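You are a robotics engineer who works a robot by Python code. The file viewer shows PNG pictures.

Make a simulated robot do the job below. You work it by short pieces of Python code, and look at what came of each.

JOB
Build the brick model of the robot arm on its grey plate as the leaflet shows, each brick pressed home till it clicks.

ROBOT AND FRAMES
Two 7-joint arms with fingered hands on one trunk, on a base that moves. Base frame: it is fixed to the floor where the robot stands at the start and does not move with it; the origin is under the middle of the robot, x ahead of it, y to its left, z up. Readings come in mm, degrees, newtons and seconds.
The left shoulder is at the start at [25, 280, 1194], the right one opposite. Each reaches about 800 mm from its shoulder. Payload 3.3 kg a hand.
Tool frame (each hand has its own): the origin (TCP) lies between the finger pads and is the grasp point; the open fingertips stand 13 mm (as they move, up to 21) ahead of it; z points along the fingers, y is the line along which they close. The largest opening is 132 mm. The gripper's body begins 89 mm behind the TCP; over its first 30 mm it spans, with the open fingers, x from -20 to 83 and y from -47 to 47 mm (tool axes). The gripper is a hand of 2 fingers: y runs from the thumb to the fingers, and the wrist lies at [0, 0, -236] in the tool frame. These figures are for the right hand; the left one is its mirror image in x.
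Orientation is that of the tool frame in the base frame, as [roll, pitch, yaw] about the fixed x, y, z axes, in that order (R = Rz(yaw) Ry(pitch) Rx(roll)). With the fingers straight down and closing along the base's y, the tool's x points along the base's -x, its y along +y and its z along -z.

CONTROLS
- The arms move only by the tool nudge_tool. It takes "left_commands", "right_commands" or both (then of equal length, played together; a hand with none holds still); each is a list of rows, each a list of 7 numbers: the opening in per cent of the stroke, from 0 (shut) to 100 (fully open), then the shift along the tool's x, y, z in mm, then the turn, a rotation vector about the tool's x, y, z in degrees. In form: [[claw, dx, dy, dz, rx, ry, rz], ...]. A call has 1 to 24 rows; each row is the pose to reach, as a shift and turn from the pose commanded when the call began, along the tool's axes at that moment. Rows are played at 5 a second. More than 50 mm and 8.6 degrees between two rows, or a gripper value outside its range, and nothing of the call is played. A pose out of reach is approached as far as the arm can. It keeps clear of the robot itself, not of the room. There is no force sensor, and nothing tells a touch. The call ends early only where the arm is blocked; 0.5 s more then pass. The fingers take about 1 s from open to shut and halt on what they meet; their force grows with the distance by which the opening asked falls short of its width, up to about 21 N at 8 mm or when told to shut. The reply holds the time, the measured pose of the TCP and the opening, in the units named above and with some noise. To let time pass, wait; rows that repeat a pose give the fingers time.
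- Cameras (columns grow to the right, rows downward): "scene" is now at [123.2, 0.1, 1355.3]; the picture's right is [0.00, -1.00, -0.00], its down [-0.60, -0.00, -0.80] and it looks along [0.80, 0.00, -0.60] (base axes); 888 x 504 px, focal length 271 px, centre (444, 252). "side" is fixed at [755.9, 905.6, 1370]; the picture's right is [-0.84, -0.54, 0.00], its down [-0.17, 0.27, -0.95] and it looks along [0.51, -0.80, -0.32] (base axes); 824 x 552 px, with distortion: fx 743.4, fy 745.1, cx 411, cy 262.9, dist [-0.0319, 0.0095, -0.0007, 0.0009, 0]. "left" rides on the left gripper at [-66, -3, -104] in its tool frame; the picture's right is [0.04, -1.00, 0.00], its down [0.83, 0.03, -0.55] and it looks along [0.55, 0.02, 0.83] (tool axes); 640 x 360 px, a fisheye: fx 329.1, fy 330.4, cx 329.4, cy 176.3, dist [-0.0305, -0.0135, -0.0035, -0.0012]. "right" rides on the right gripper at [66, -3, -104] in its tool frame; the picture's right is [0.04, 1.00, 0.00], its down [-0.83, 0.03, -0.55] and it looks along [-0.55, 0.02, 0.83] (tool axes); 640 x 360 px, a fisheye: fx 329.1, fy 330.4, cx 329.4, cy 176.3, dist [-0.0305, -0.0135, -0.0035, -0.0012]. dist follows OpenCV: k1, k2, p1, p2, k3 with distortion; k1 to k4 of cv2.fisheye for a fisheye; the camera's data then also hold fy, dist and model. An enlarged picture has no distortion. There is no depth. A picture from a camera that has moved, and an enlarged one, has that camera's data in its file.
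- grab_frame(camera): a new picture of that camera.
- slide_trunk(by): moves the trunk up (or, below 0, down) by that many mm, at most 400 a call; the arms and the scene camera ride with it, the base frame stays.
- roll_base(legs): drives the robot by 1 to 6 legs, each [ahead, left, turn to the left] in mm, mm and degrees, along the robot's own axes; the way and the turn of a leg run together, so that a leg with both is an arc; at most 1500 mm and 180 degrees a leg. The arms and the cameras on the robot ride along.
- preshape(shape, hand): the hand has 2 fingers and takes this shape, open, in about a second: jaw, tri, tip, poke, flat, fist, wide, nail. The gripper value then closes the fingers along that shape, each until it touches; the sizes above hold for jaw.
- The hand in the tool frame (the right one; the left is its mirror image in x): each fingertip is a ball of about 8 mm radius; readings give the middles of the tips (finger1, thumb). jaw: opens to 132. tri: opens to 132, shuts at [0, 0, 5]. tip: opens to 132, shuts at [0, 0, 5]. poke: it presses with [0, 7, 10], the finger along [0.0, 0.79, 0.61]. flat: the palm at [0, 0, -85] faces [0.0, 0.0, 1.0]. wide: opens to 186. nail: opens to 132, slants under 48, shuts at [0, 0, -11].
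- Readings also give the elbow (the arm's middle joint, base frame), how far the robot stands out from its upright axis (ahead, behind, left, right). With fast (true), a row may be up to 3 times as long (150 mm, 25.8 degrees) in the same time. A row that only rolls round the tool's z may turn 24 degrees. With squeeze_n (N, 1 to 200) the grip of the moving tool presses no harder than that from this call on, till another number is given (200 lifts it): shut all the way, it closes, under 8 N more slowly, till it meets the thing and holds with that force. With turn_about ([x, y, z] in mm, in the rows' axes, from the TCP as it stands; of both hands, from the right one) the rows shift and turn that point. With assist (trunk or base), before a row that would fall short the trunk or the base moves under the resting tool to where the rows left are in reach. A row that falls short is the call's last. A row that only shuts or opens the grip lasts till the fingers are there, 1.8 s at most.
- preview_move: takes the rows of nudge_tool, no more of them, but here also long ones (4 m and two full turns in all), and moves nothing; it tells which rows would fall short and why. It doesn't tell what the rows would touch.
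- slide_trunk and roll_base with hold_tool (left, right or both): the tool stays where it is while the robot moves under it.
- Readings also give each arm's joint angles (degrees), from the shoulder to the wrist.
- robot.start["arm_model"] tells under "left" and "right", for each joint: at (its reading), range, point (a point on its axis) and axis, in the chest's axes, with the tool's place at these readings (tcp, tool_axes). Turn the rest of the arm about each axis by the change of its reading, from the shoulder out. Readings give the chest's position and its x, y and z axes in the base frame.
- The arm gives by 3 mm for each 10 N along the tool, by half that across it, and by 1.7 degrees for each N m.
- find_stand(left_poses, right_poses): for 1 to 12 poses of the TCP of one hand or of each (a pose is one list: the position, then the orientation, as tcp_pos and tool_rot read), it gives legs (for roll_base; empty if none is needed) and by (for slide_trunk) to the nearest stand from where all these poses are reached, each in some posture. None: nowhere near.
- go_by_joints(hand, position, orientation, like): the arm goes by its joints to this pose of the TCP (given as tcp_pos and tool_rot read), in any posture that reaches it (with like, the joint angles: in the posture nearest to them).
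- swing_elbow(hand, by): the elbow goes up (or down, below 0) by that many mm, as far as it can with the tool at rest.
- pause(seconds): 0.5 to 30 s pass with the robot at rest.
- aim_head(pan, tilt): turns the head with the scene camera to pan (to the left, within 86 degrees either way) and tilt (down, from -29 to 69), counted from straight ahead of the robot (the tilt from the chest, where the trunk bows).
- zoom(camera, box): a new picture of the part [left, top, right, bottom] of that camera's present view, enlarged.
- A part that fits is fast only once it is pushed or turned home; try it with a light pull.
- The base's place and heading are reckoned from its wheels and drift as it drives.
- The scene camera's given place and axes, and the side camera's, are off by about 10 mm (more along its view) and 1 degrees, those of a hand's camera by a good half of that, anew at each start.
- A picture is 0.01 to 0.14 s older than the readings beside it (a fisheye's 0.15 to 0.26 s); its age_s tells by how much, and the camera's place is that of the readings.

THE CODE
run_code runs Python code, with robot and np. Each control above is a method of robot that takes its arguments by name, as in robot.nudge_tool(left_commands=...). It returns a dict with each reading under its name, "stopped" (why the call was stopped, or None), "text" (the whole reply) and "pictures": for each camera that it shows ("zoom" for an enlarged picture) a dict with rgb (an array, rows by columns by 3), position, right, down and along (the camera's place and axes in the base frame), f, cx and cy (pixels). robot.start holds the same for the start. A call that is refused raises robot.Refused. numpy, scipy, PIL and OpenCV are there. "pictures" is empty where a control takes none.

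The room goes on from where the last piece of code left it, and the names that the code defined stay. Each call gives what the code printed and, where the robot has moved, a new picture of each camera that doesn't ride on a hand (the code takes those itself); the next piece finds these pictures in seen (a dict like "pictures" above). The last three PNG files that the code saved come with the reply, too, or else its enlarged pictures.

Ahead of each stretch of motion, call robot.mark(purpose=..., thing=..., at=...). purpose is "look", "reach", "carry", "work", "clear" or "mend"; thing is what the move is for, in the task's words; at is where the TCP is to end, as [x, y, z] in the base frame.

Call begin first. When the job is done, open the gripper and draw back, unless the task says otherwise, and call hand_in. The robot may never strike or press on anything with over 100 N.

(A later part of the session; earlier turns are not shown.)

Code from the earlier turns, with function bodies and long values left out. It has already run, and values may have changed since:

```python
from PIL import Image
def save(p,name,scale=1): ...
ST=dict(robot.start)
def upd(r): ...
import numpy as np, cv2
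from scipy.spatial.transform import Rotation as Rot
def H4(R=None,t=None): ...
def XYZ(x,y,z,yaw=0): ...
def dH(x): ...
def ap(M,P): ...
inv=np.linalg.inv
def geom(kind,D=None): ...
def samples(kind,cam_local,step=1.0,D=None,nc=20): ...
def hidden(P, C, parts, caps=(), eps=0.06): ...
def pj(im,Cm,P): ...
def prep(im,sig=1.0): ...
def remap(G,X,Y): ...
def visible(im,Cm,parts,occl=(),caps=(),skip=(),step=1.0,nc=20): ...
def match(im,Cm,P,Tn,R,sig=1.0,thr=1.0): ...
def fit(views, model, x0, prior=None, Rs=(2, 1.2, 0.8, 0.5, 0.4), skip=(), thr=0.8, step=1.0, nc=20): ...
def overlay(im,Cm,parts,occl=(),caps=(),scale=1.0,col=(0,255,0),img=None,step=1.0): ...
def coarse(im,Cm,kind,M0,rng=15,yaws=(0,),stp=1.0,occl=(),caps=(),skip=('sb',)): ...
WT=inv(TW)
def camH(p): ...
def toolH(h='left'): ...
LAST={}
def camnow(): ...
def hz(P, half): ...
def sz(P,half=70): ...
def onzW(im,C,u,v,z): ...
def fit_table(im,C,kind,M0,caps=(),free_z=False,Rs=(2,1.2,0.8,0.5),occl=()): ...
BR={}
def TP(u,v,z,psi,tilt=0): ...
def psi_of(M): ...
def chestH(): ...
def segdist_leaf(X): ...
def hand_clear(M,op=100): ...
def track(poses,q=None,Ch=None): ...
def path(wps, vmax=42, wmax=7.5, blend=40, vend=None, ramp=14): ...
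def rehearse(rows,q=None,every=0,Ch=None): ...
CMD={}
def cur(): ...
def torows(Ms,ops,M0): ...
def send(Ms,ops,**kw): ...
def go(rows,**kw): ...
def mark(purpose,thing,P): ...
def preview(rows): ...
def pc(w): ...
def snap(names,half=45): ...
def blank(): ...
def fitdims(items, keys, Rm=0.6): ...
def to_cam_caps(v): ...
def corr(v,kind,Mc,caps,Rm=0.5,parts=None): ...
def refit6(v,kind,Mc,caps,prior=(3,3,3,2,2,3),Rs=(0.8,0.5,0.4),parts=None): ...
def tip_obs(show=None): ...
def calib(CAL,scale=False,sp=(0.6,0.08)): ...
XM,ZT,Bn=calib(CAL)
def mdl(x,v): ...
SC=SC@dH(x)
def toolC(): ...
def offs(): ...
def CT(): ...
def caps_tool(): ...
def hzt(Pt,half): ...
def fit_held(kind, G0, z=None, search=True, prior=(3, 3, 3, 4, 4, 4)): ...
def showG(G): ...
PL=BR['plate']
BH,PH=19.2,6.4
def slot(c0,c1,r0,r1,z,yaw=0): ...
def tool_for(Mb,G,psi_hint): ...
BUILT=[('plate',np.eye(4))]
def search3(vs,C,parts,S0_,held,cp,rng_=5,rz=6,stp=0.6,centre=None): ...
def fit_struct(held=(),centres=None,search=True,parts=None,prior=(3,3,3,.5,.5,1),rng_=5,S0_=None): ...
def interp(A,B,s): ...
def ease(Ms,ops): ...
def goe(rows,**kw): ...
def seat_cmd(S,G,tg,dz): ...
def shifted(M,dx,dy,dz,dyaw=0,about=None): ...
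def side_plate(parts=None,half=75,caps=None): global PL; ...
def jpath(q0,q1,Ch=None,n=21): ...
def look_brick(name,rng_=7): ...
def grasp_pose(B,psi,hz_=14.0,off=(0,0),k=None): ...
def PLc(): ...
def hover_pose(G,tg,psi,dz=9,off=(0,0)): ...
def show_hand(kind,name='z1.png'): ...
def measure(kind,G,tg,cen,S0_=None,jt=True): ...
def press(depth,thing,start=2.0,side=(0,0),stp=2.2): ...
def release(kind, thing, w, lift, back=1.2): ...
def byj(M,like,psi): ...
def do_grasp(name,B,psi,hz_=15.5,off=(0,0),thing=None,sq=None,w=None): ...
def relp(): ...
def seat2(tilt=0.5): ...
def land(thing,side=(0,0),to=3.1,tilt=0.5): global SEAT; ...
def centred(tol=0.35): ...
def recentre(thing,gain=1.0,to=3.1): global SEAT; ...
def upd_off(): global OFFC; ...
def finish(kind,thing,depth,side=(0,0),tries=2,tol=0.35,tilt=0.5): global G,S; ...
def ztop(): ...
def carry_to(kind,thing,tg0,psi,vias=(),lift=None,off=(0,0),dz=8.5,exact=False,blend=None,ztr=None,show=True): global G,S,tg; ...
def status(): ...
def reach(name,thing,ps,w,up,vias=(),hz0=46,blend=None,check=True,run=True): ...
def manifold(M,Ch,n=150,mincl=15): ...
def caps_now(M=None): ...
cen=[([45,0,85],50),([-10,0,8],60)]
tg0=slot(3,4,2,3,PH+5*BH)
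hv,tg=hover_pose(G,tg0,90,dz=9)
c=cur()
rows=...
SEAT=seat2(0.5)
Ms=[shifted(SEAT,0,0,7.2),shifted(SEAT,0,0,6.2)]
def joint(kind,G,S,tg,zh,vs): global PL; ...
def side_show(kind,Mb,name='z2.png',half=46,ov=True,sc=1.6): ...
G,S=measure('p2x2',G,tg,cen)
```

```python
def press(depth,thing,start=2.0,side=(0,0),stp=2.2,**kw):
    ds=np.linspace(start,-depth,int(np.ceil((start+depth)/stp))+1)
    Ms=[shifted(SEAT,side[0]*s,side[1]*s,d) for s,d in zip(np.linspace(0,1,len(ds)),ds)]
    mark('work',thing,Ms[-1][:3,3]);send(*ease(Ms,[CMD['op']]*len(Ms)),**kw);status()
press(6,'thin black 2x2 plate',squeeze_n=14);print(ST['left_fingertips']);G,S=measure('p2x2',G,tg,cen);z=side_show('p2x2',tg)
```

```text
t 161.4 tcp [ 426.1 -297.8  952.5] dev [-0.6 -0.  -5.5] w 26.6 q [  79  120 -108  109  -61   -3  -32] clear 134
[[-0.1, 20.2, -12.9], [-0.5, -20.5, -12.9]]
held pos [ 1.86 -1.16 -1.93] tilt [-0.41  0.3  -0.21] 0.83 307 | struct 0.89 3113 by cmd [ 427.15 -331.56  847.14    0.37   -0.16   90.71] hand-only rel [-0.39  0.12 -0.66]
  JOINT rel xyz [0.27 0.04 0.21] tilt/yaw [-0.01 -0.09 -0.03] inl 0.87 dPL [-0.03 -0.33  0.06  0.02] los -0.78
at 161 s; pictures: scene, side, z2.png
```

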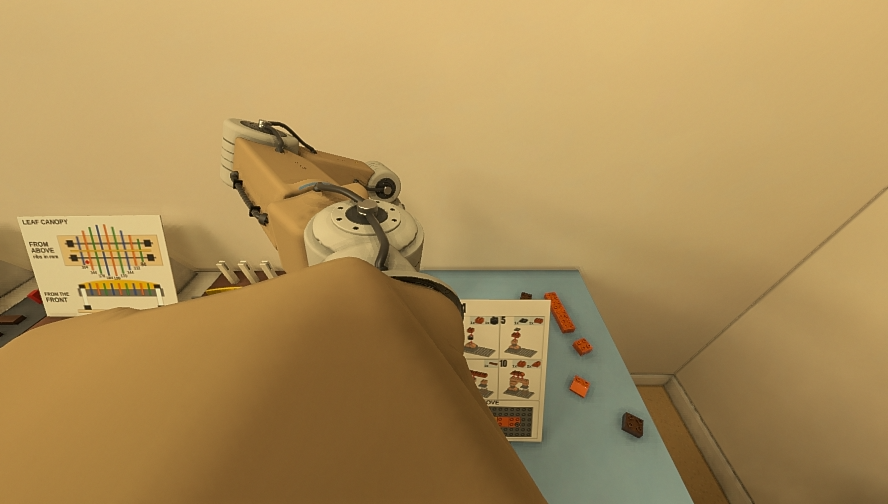

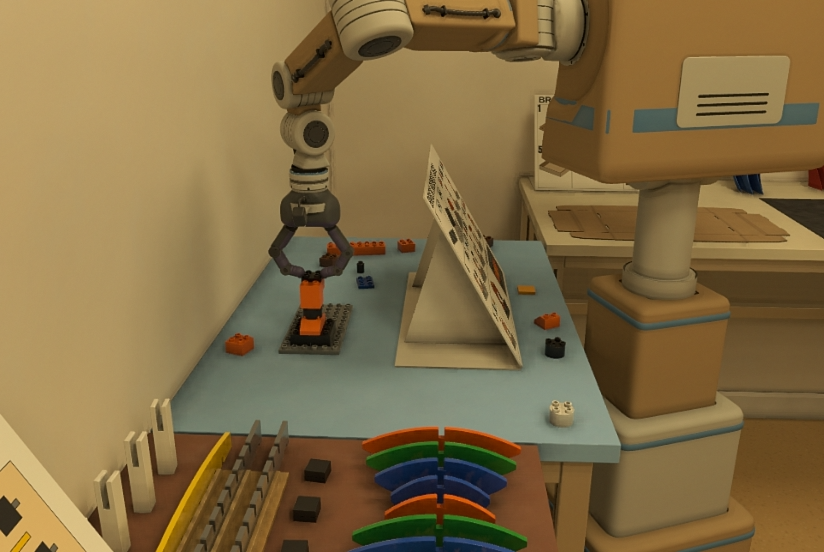

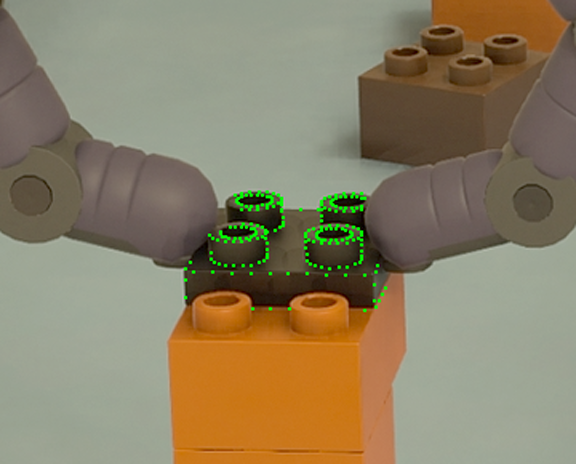

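```python
release('p2x2','thin black 2x2 plate',44,30);status()
OFFC=np.array([0.0,-1.3,-1.3])
b=BR['brownA'][:3,3];c=cur();o=c[4]
r1=path([c,[c[0],c[1],ZT+135,c[3],o],[440,-420,ZT+135,112,o],[b[0],b[1],ZT+75,159.5,o],[b[0],b[1],ZT+58,159.5,o]],blend=[10,50,12],vend=14);q=rehearse(r1)
p=ap(PLc(),slot(8,9,2,3,PH)[:3,3])
r2=path([r1[-1],[b[0],b[1],ZT+19,159.5,o],[b[0],b[1],ZT+70,159.5,o],[p[0],p[1],ZT+65,270,o],[p[0],p[1],ZT+15,270,o]],blend=[1,20,20]);rehearse(r2,q,every=4)
preview(np.vstack([r1,r2]));blank()
```

```text
t 162.9 tcp [ 425.3 -297.6  952.2] dev [-0.8  0.8 -0.4] w 46.1 q [  78  120 -108  109  -62   -3  -32] clear 133
rows 13 ikerr 0.0 armclear 107 handclear 111 q [ 76.  47. -97.  48. -70.   4.  51.] elbow [ 363. -494. 1282.]
rows 20 ikerr 0.0 armclear 98 handclear 111 q [  48.   94. -100.  100.  -39.   -5.  163.] elbow [ 383. -265. 1331.]
    [ 459. -659.  897.  160.] [ 74.  46. -98.  45. -68.   5.  50.] 0 110
    [ 454. -621.  922.  175.] [ 73.  58. -90.  64. -73.  -2.  70.] 0 105
    [ 446. -547.  921.  204.] [ 65.  73. -84.  84. -71.  -5. 104.] 0 109
    [ 438. -473.  920.  233.] [ 57.  87. -84.  98. -63.  -5. 133.] 0 117
    [ 431. -399.  918.  263.] [ 52.  99. -91. 106. -52.  -4. 158.] 0 126
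preview: every row is in reach
at 163 s; pictures: scene, side
```

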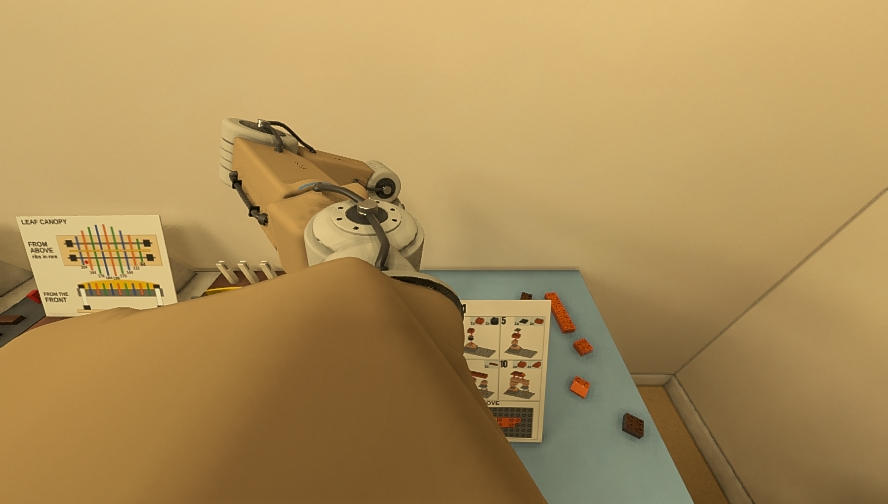

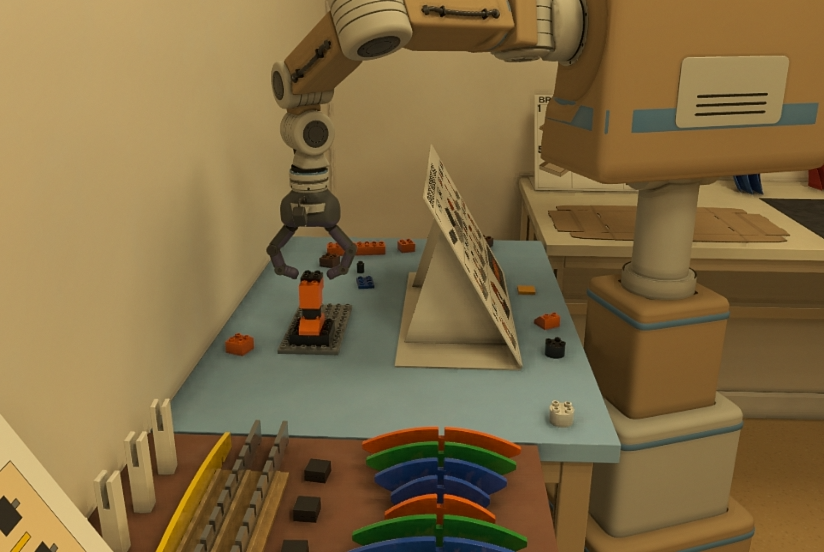

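```python
mark('reach','first brown 2x2 brick',[b[0],b[1],ZT+19]);go(r1,squeeze_n=200)
r=upd(robot.preshape(shape='jaw',hand='left'));CMD['op']=100;o=pc(46)
goe(np.array([[b[0],b[1],ZT+z_,159.5,o,0] for z_ in(55,51,47,44)]));status();B=look_brick('brownA')
z=side_plate(caps=());save(overlay(z,SC,[(k,PL@m) for k,m in BUILT],step=3)[:,150:700],'z2.png')
```

```text
t 169.4 tcp [ 457.2 -657.7  897.1] dev [-1.6 -0.5 -0.2] w 44.1 q [ 73  48 -95  47 -69   3  50] clear 109
brownA inl 0.85 405 by cmd [ 456.58 -660.5   851.45   -0.42    0.02   69.64] stored [ 458.5  -658.75  852.9    69.47]
plate moved [ 1.16  0.64 -0.17] inl 0.84 now [ 429.16 -330.06  852.9     0.      0.     90.45]
at 169 s; pictures: scene, side, z1.png, z2.png
```

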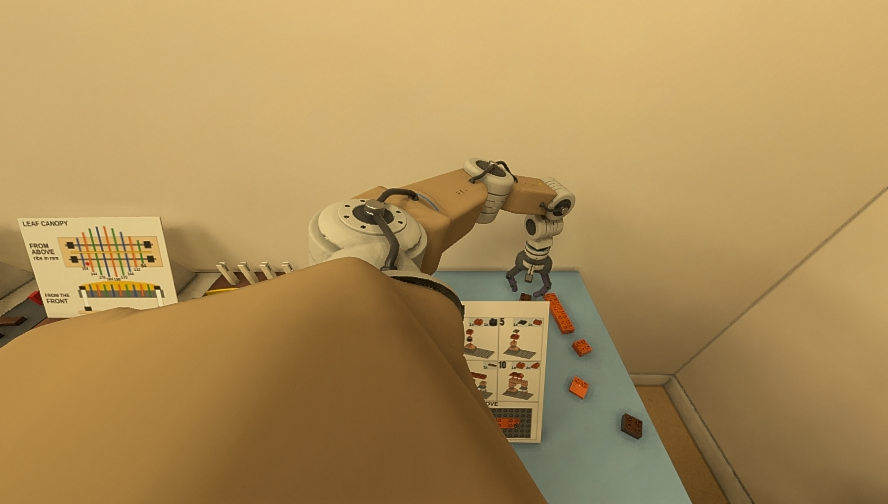

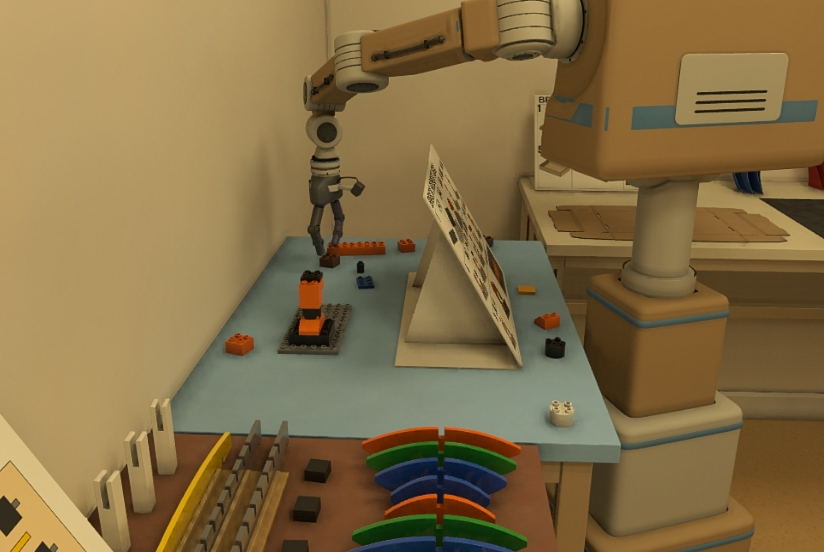

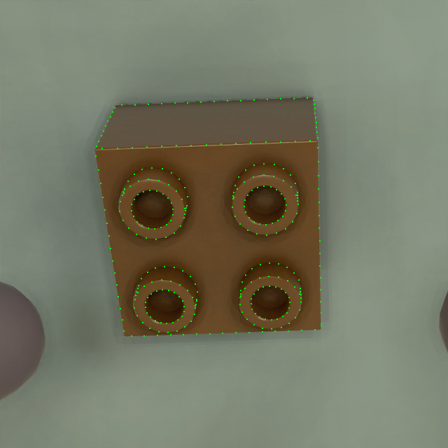

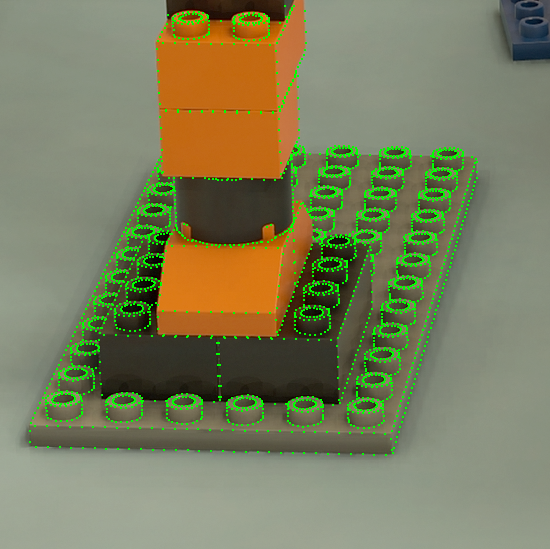

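```python
G=do_grasp('brownA',B,159.6,hz_=15.8,thing='first brown 2x2 brick');Image.open('z1.png').save('z3.png')
cen=[([-60,0,8],50),([-10,0,20],55)]
carry_to('2x2','first brown 2x2 brick',slot(8,9,2,3,PH),270,lift=ZT+70,ztr=ZT+66,blend=[22,20]);z=side_show('2x2',inv(S)@G)
```

```text
t 172.1 tcp [ 456.2 -660.4  871.5] dev [-0.3  0.   0.8] w 26.9 q [ 70  44 -96  40 -65   6  48] clear 98
held pos [-0.72 -0.92 19.05] tilt [-0.04  0.52 -0.15] 0.86 368
rows 20 ikerr 0.0 armclear 105 handclear 114 q [ 47.  97. -96. 101. -41.  -4. 163.] elbow [ 379. -259. 1344.]
t 177.6 tcp [ 432.3 -377.7  886.5] dev [ 1.   1.8 -0.9] w 26.9 q [ 47  98 -96 102 -40  -4 163] clear 127
held pos [-0.71 -0.74 19.19] tilt [-0.09  0.47 -0.11] 0.84 367 | struct 0.87 2517 by cmd [ 428.88 -333.48  851.86   -0.37   -0.44   90.61] hand-only rel [ 2.24 -0.44  8.46]
  JOINT rel xyz [ 2.05 -0.41  8.8 ] tilt/yaw [ 0.3   0.02 -0.19] inl 0.84 dPL [-0.12  0.46 -0.02  0.15] los -0.37
at 178 s; pictures: scene, side, z3.png, z1.png, z2.png
```

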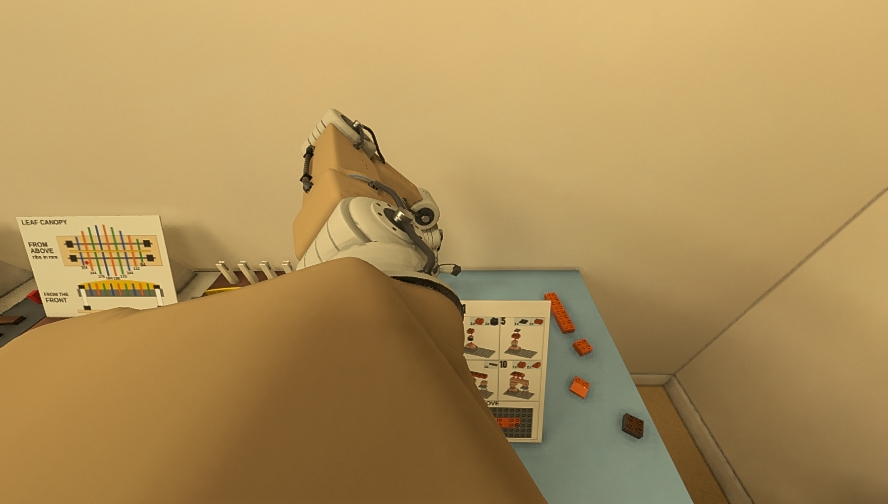

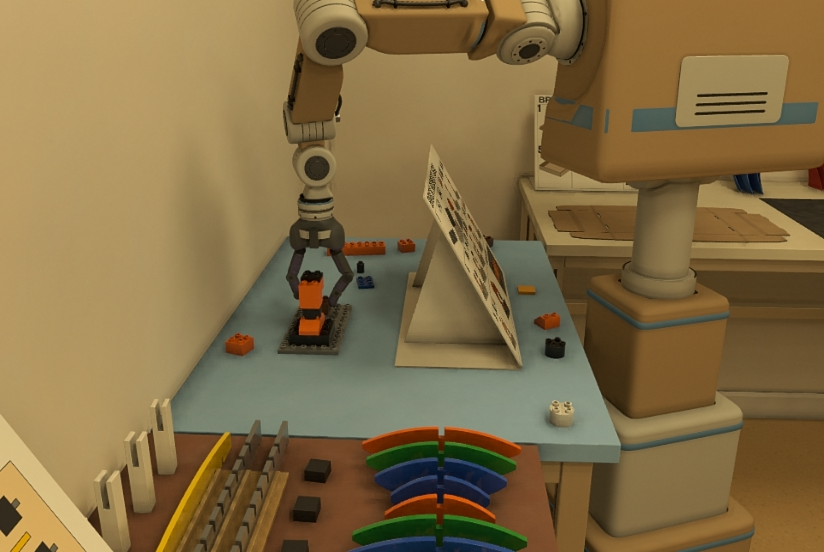

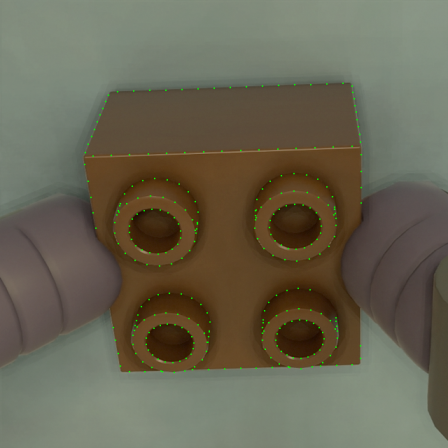

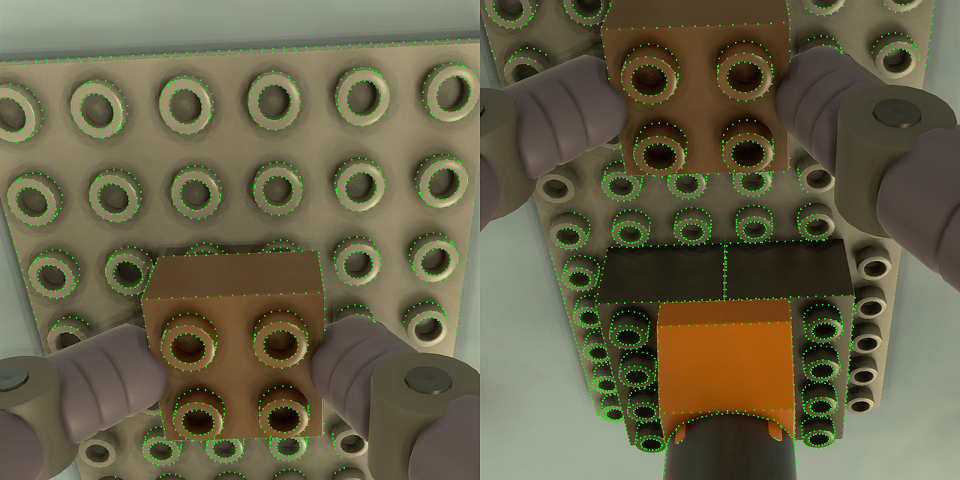

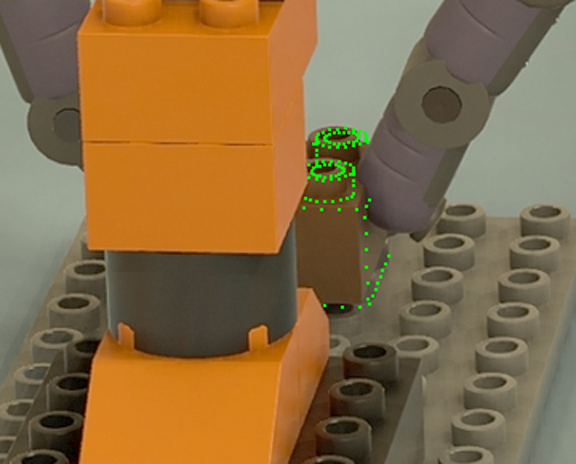

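```python
def prestep(kind,thing,gain=0.7,side=(0,0)):
    global SEAT,G,S
    e,w=relp();SEAT=shifted(seat2(0.5),(1-gain)*e[0]+side[0],(1-gain)*e[1]+side[1],0);Ms=[shifted(SEAT,0,0,7.2),shifted(SEAT,0,0,6.2)]
    mark('carry',thing,SEAT[:3,3]);send(*ease(Ms,[0,0]));G,S=measure(kind,G,tg,cen)
def land(thing,side=(0,0),to=3.1,tilt=0.5):
    global SEAT
    SEAT=seat2(tilt);z0=relp()[0][2];op=CMD['op'];Ms=[]
    if any(side): Ms=[shifted(SEAT,side[0],side[1],max(6.2,z0-2)),shifted(SEAT,side[0]*.2,side[1]*.2,5.8)]
    elif z0>7.3: Ms=[shifted(SEAT,0,0,max(6.3,z0-2.5))]
    Ms+=[shifted(SEAT,0,0,d) for d in(5.2,4.2,to)]
    mark('carry',thing,Ms[-1][:3,3]);send(*ease(Ms,[op]*len(Ms)));status()
prestep('2x2','first brown 2x2 brick');finish('2x2','first brown 2x2 brick',6.5)
```

```text
held pos [-0.73 -0.74 19.15] tilt [-0.12  0.46 -0.11] 0.81 368 | struct 0.86 2447 by cmd [ 427.69 -332.59  852.08   -0.14   -0.41   90.32] hand-only rel [-0.06 -1.58  5.65]
  JOINT rel xyz [-0.21 -1.56  5.9 ] tilt/yaw [-0.1  -0.01  0.3 ] inl 0.84 dPL [ 0.01 -0.01  0.    0.14] los -0.30
t 180.0 tcp [ 428.5 -379.9  881.1] dev [-0.1 -0.2 -1. ] w 26.9 q [ 46  97 -97 102 -39  -5 163] clear 124
held pos [-0.84 -0.74 19.05] tilt [-0.1   0.08 -0.19] 0.83 368 | struct 0.86 2479 by cmd [ 427.56 -332.56  851.58   -0.15   -0.41   90.43] hand-only rel [ 0.02 -0.06  3.44]
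  JOINT rel xyz [-0.04 -0.03  3.54] tilt/yaw [ 0.01  0.36 -0.02] inl 0.84 dPL [-0.2   0.24 -0.08  0.14] los -0.10
t 181.7 tcp [ 428.7 -379.7  875.8] dev [ 0.1  0.1 -5.3] w 27.4 q [ 46  96 -97 101 -38  -4 163] clear 125
held pos [-0.8  -0.88 17.63] tilt [-0.04  0.32 -0.13] 0.85 372 | struct 0.86 2530 by cmd [ 427.5  -332.45  846.81   -0.13   -0.47   90.37] hand-only rel [-0.06 -0.03  0.1 ]
  JOINT rel xyz [-0.07 -0.01  0.08] tilt/yaw [ 0.02  0.18 -0.03] inl 0.84 dPL [-0.01  0.04  0.    0.16] los 0.04
at 182 s; pictures: scene, side, z2.png
```

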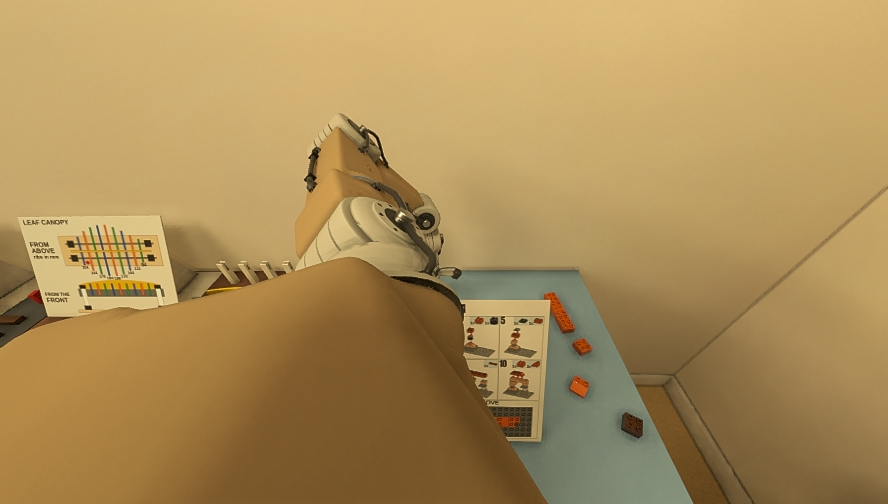

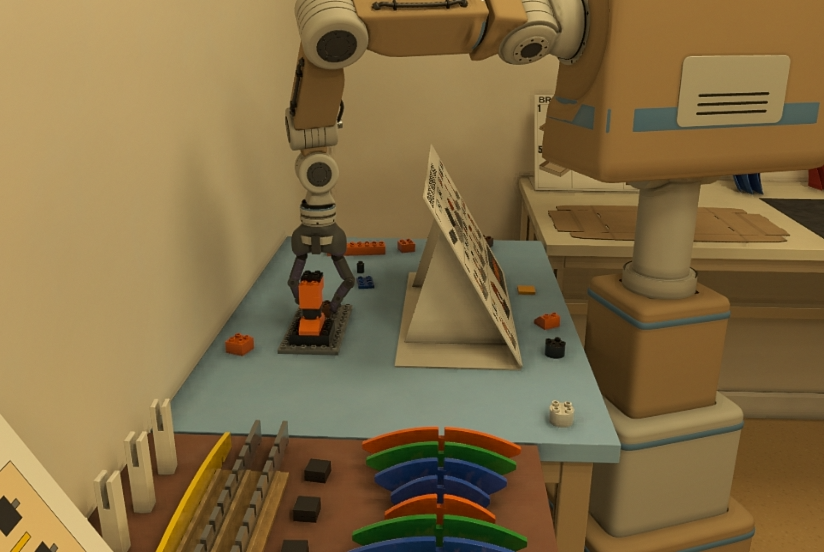

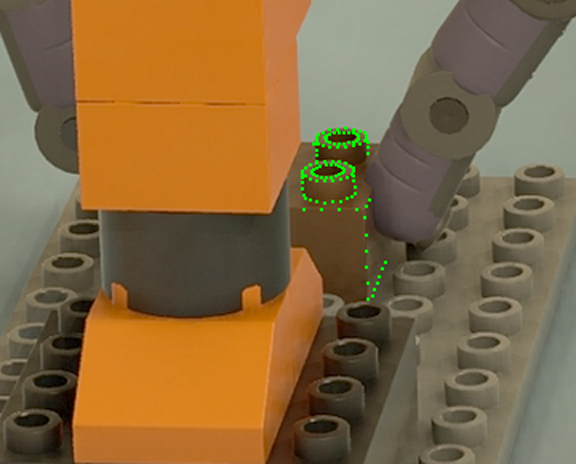

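```python
OFFC=np.array([-1.0,-1.7,-1.2])
release('2x2','first brown 2x2 brick',46,40)
B=reach('brownB','second brown 2x2 brick',151.4,46,ZT+68,vias=[(425,-775,ZT+85,205)],blend=[14,150,22])
```

```text
rows 21 ikerr 0.0 armclear 91 handclear 129 q [ 75.   2. -96.  46. -75.  -6.  85.] elbow [ 189. -633. 1261.]
rows 3 ikerr 0.0 armclear 85 handclear 150 q [ 72.  -1. -99.  38. -70.  -5.  81.] elbow [ 171. -632. 1245.]
t 188.8 tcp [ 125.4 -813.1  897.9] dev [-0.9 -0.3  1. ] w 47.4 q [  79    5 -106   56  -69    0   94] clear 102
brownB inl 0.86 404 by cmd [ 126.19 -810.08  851.14   -0.26   -0.19   61.34] stored [ 127.  -812.   852.9   61.4]
at 189 s; pictures: scene, side, z1.png
```

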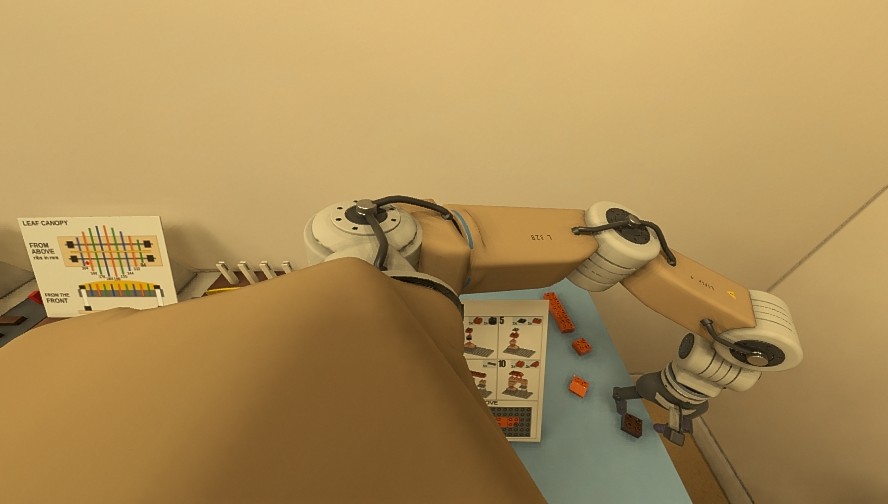

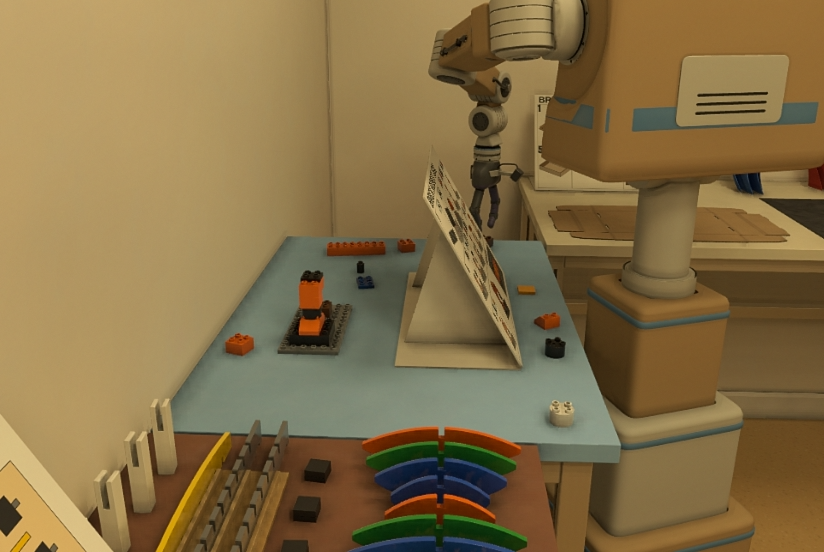

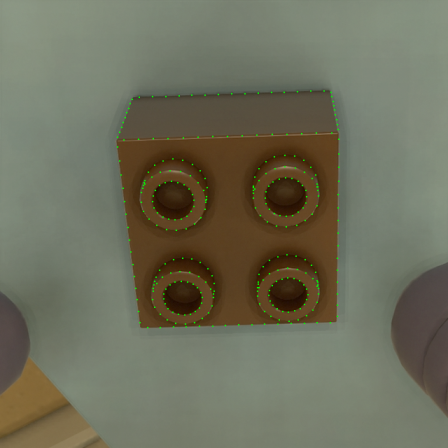

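```python
def carry_to(kind,thing,tg0,psi,vias=(),lift=None,off=(0,0),dz=8.5,exact=False,blend=None,ztr=None,show=True,check=False):
    global G,S,tg
    hv,tg=hover_pose(G,tg0,psi,dz=dz,off=off)
    if exact: assert np.allclose(tg,tg0)
    c=cur();zt=ztr or max(hv[2]+30,ZT+ztop()+G[2,3]+16);lift=lift or ZT+75
    w=[c,[c[0],c[1],lift,c[3],0]]+[list(v)+[0] for v in vias]+[[hv[0],hv[1],zt,hv[3],0],hv]
    rows=path(w,blend=blend or [25]+[80]*len(vias)+[16],vend=4.5);rehearse(rows)
    if check:
        st=int(np.ceil(len(rows)/24));rr=list(rows[::-1][::st][::-1])
        t=robot.preview_move(left_commands=torows([TP(*r[:4],r[5]) for r in rr],[0]*len(rr),CMD['M']))['text']
        if not t.startswith('every row'): print(t);raise RuntimeError('preview')
    mark('carry',thing,hv);goe(rows);status();G,S=measure(kind,G,tg,cen)
    if show: show_hand(kind)
G=do_grasp('brownB',B,151.4,hz_=15,thing='second brown 2x2 brick')
cen=[([-30,0,10],50),([-75,0,8],50)]
carry_to('2x2','second brown 2x2 brick',slot(8,9,2,3,PH+BH),90,vias=[(420,-780,ZT+85,122)],lift=ZT+70,ztr=ZT+85,blend=[25,150,18],dz=9,check=True)
z=sz(ap(PL,[20,0,110]),60);save((255*(z['rgb'][:,150:700]/255.)**0.6).astype(np.uint8),'z2.png')
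```

```text
t 191.2 tcp [ 126.3 -809.1  871.3] dev [-0.3 -1.  -0.2] w 29.2 q [  76    4 -108   51  -66    0   92] clear 88
held pos [-0.3  -1.35 18.93] tilt [-0.54  0.35  0.  ] 0.8 369
rows 23 ikerr 0.0 armclear 95 handclear 112 q [ 103.  106. -132.  103.  -62.  -10.  -23.] elbow [ 358. -219. 1309.]
t 198.1 tcp [ 426.9 -378.9  905.2] dev [-0.4 -0.1  0. ] w 28.6 q [  94  104 -127  104  -58   -9  -22] clear 125
held pos [-0.16 -1.28 18.75] tilt [-0.27  0.38 -0.03] 0.83 369 | struct 0.85 1747 by cmd [ 427.57 -332.93  851.88   -0.03    0.03   90.29] hand-only rel [ 1.75 -0.3   8.97]
  JOINT rel xyz [ 1.99 -0.34  9.4 ] tilt/yaw [0.25 0.33 0.12] inl 0.82 dPL [ 0.05 -0.23 -0.    0.09] los -0.47
at 198 s; pictures: scene, side, z1.png, z2.png
```

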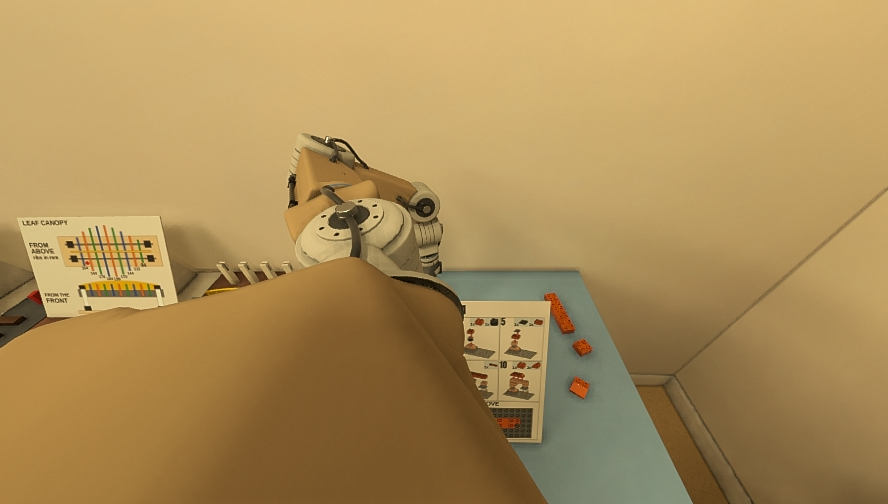

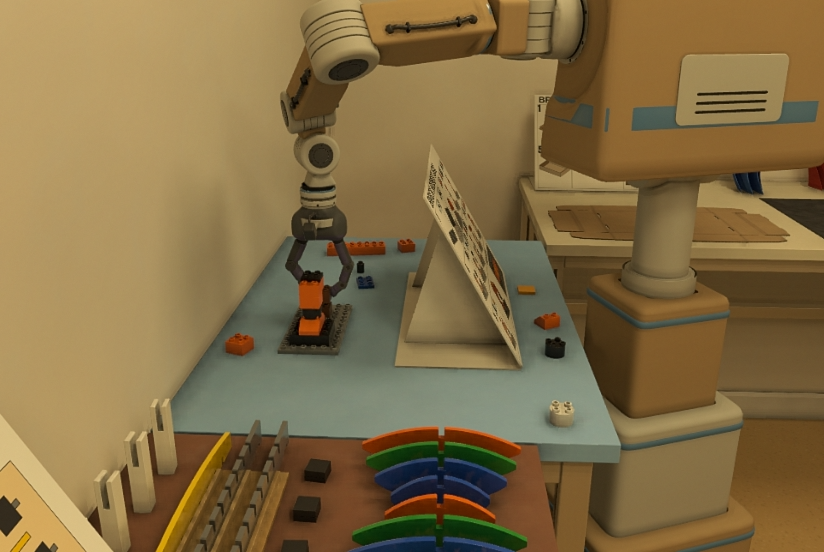

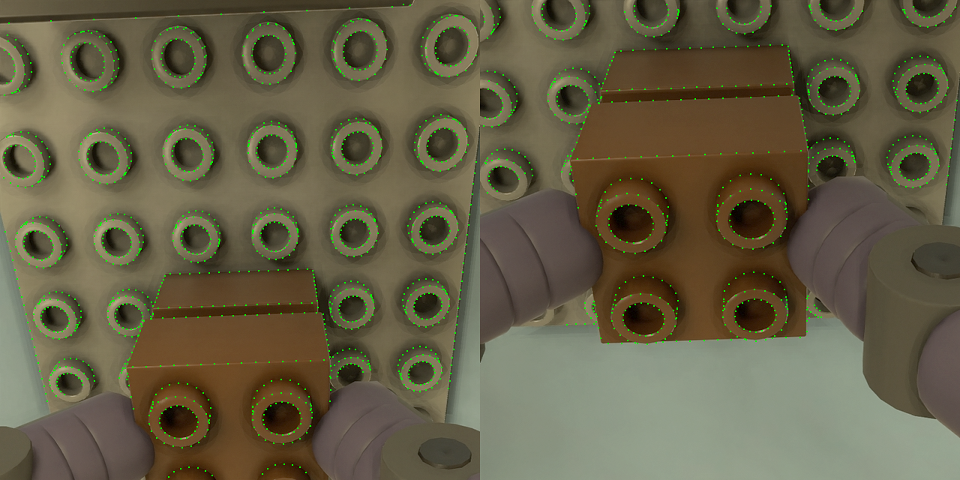

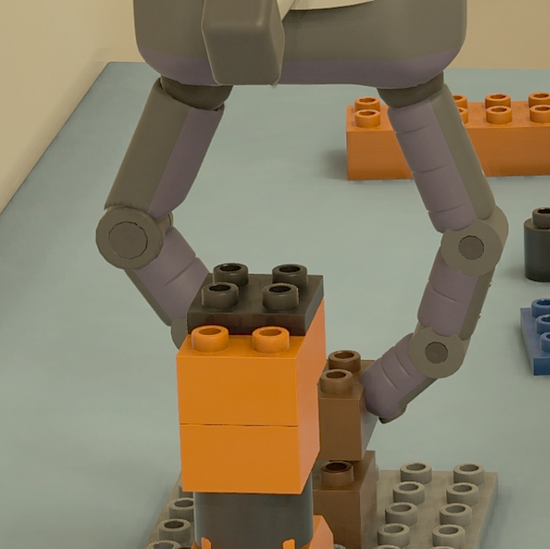

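```python
finish('2x2','second brown 2x2 brick',6.5)
```

```text
t 199.6 tcp [ 427.4 -381.5  899.1] dev [ 0.1 -1.  -0.2] w 28.9 q [  91  102 -127  104  -54   -8  -21] clear 124
held pos [-0.24 -1.2  18.42] tilt [ 0.15  0.21 -0.1 ] 0.84 367 | struct 0.86 1711 by cmd [ 428.92 -331.35  850.72   -0.1     0.02   90.17] hand-only rel [-1.73  1.36  4.18]
  JOINT rel xyz [-1.65  1.34  4.33] tilt/yaw [-0.2   0.01  0.17] inl 0.84 dPL [ 0.02 -0.11  0.    0.06] los -0.16
t 200.9 tcp [ 427.1 -379.   899.8] dev [-0.7  0.6 -0.9] w 28.9 q [  91  103 -127  104  -54   -8  -21] clear 125
held pos [-0.12 -1.16 18.65] tilt [-0.04  0.51 -0.13] 0.79 367 | struct 0.86 1658 by cmd [ 428.68 -331.53  851.01   -0.      0.06   90.23] hand-only rel [-0.04 -0.08  3.63]
  JOINT rel xyz [-0.   -0.07  3.7 ] tilt/yaw [-0.05  0.28 -0.02] inl 0.83 dPL [-0.28  0.08 -0.15  0.07] los -0.09
t 202.6 tcp [ 427.8 -379.9  894.8] dev [ 0.1 -0.1 -5.5] w 29.5 q [  86  101 -126  102  -51   -7  -21] clear 124
held pos [-0.4  -0.83 17.03] tilt [-0.14  0.13 -0.08] 0.84 369 | struct 0.87 1627 by cmd [ 428.3  -331.37  846.58    0.1     0.01   90.22] hand-only rel [ 0.1  -0.09  0.12]
  JOINT rel xyz [ 0.13 -0.11  0.16] tilt/yaw [-0.11 -0.07 -0.02] inl 0.84 dPL [ 0.02  0.05 -0.    0.08] los -0.07
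at 203 s; pictures: scene, side, z2.png
```

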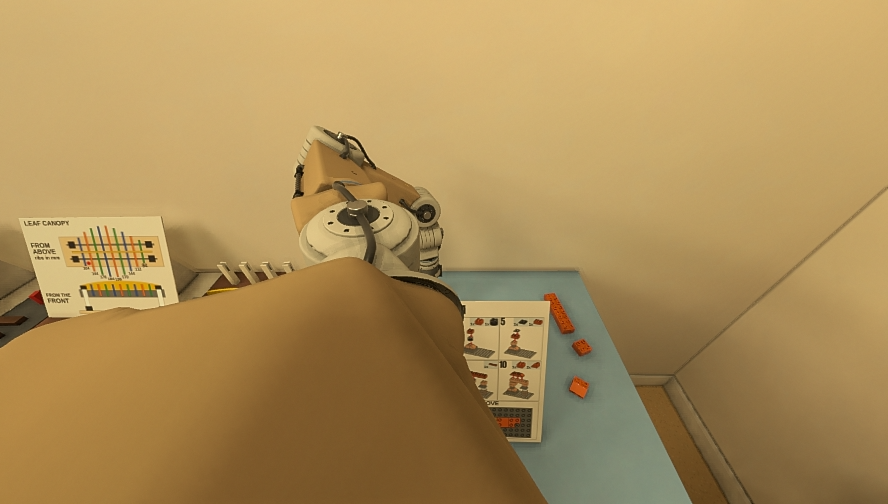

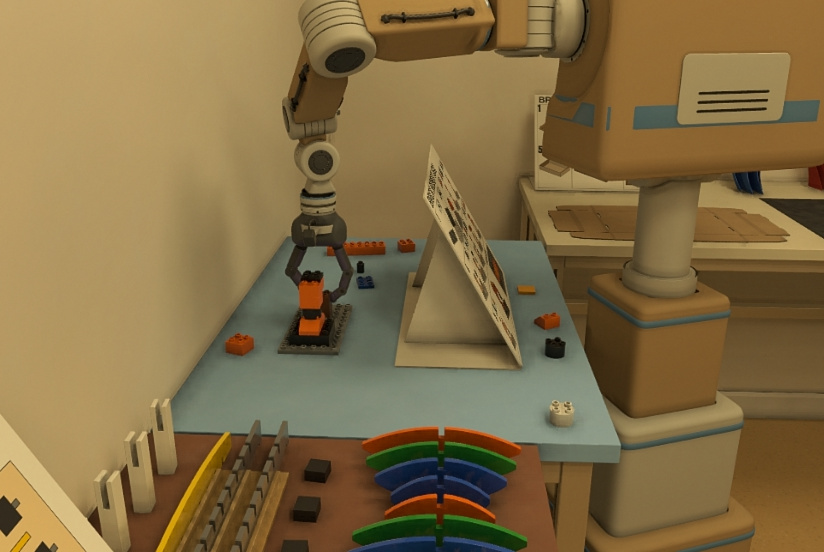

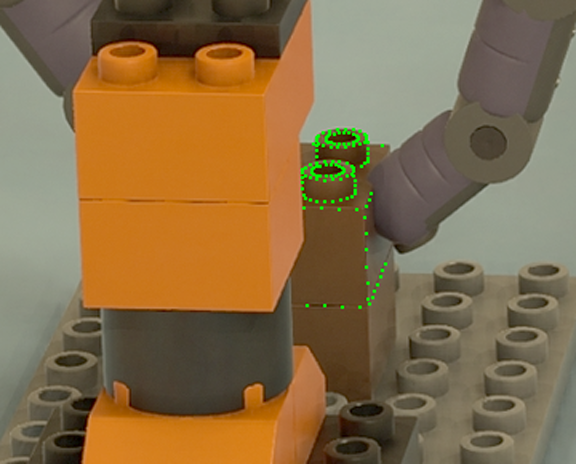

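```python
OFFC=np.array([0.1,-1.15,-1.5])
def blendS(k=0.75):
    # after a long carry the first picture still shows the arm settling: lean on the offset known from earlier landings
    global S
    c=tg[:3,3];d=ap(PLc(),c)-ap(CMD['M']@S,c);d[2]=0;print('  prior - seen',d[:2])
    if np.linalg.norm(d)<3: S=inv(CMD['M'])@H4(None,k*d)@CMD['M']@S
release('2x2','second brown 2x2 brick',46,40);status()
try:
    rows=reach('white','white round brick',85,48,ZT+142,vias=[(425,-250,ZT+142,90),(370,-75,ZT+105,88)],blend=[30,40,110,22],run=False);print('ok')
except RuntimeError: pass
blank()
```

```text
t 204.0 tcp [ 427.6 -380.   894.2] dev [0.2 0.2 0.4] w 47.3 q [  86  101 -126  103  -51   -8  -21] clear 123
rows 20 ikerr 125.0 armclear 29 handclear 82 q [  70.  146. -146.  121.  -47.  -10.  -63.] elbow [ 197.  -89. 1404.]
rows 3 ikerr 135.7 armclear 21 handclear 122 q [  76.  146. -146.  116.  -51.   -9.  -64.] elbow [ 195.  -85. 1378.]
ok
at 204 s; pictures: scene, side
```

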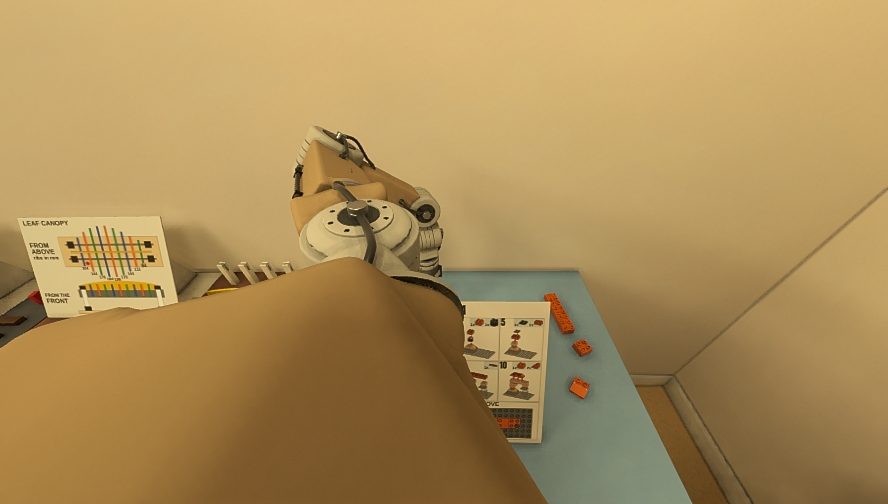

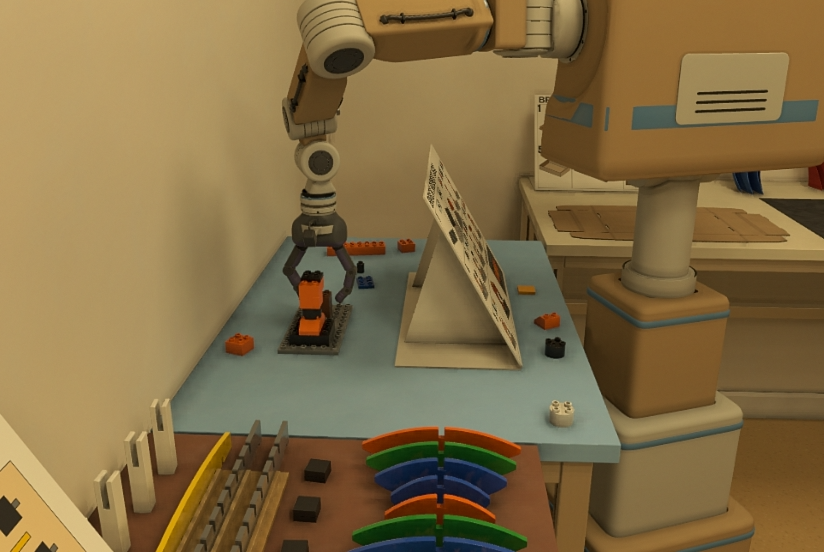

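```python
rows=reach('white','white round brick',85,48,ZT+160,vias=[(425,-250,ZT+160,90),(370,-75,ZT+120,88)],blend=[30,40,110,22],hz0=62,run=False)
b=BR['white'][:3,3];mark('reach','white round brick',[b[0],b[1],ZT+19]);goe(rows);status();print(ap(WT,ST['left_elbow']))
B=look_brick('white');c=cur();rehearse(path([c,[c[0],c[1],ZT+16,c[3],c[4]]]))
```

```text
rows 21 ikerr 120.0 armclear 36 handclear 82 q [  66.  146. -146.  124.  -44.  -10.  -62.] elbow [ 198.  -94. 1418.]
rows 3 ikerr 135.7 armclear 21 handclear 122 q [  76.  146. -146.  116.  -51.   -9.  -64.] elbow [ 195.  -85. 1378.]
t 211.0 tcp [ 60.4 -57.1 914.3] dev [-0.7 -0.6  0.6] w 48.2 q [-63  52 -99 104  81 -18 -74] clear 91
[ 243.4  -120.55 1254.8 ]
white inl 0.83 353 by cmd [ 61.62 -56.9  850.18   0.02   0.26  84.94] stored [ 59.6  -56.63 852.9   84.97]
rows 3 ikerr 0.0 armclear 69 handclear 122 q [-58.  50. -96.  97.  73. -22. -68.] elbow [ 239. -125. 1234.]
at 211 s; pictures: scene, side, z1.png
```

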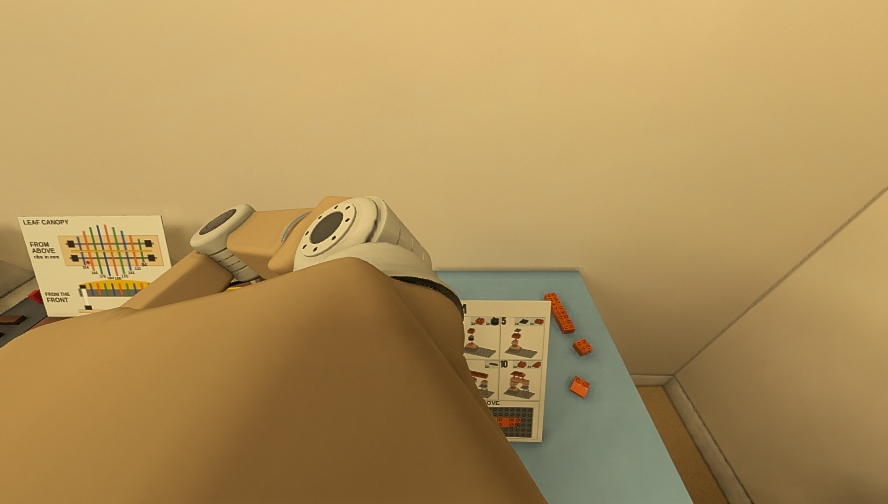

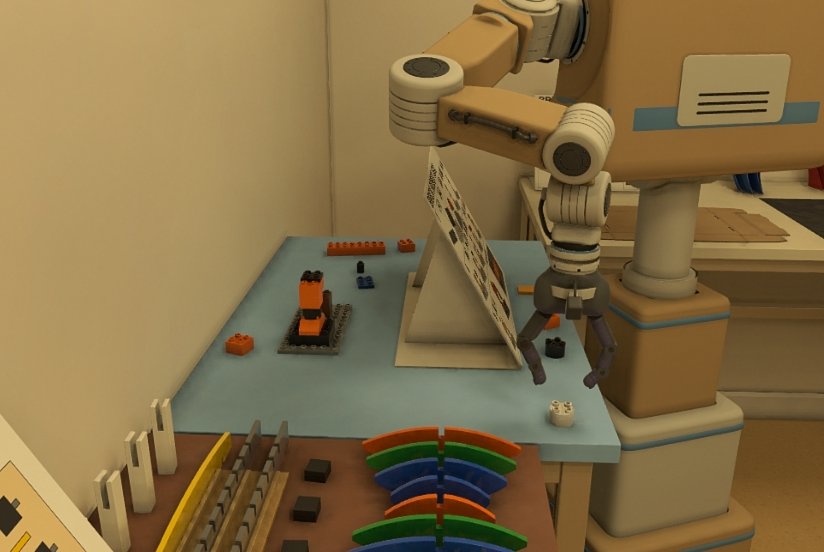

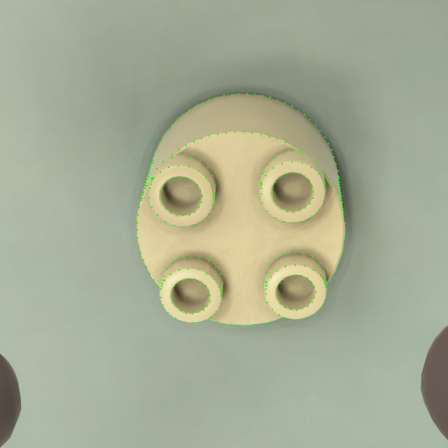

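```python
G=do_grasp('white',B,85,hz_=14,thing='white round brick');Image.open('z1.png').save('z3.png')
z=side_plate(caps=())
cen=[([-35,0,25],50),([-80,0,8],50)]
carry_to('rnd','white round brick',slot(8,9,2,3,PH+2*BH),90,vias=[(375,-70,ZT+130,88),(428,-240,ZT+160,90)],lift=ZT+70,ztr=ZT+158,blend=[25,110,40,28],dz=8.5,check=True)
```

```text
t 213.7 tcp [ 61.9 -55.7 871.1] dev [-1.2 -0.2 -1.9] w 29.0 q [-59  50 -96  96  73 -22 -67] clear 72
held pos [ 0.86  1.27 17.95] tilt [ 0.45  0.46 -0.03] 0.82 301
plate moved [ 0.07 -0.21  0.04] inl 0.83 now [ 428.72 -329.75  852.9     0.      0.     90.25]
rows 23 ikerr 0.0 armclear 76 handclear 85 q [-65. 135. -47. 108.  27.   1.  14.] elbow [ 376. -458. 1405.]
t 219.5 tcp [ 430.9 -377.7  922.5] dev [-0.3 -0.6  0.1] w 29.0 q [-46 124 -45 110   6   3   4] clear 131
held pos [ 1.33  1.06 17.82] tilt [ 0.25  0.36 -0.08] 0.82 301 | struct 0.89 1970 by cmd [ 428.59 -332.13  851.8     0.2    -0.25   90.25] hand-only rel [ 0.99 -0.26  8.44]
  JOINT rel xyz [ 1.34 -0.3   8.95] tilt/yaw [-0.43  0.64  0.03] inl 0.84 dPL [ 0.02 -0.29 -0.05  0.02] los -0.59
at 220 s; pictures: scene, side, z3.png, z1.png
```

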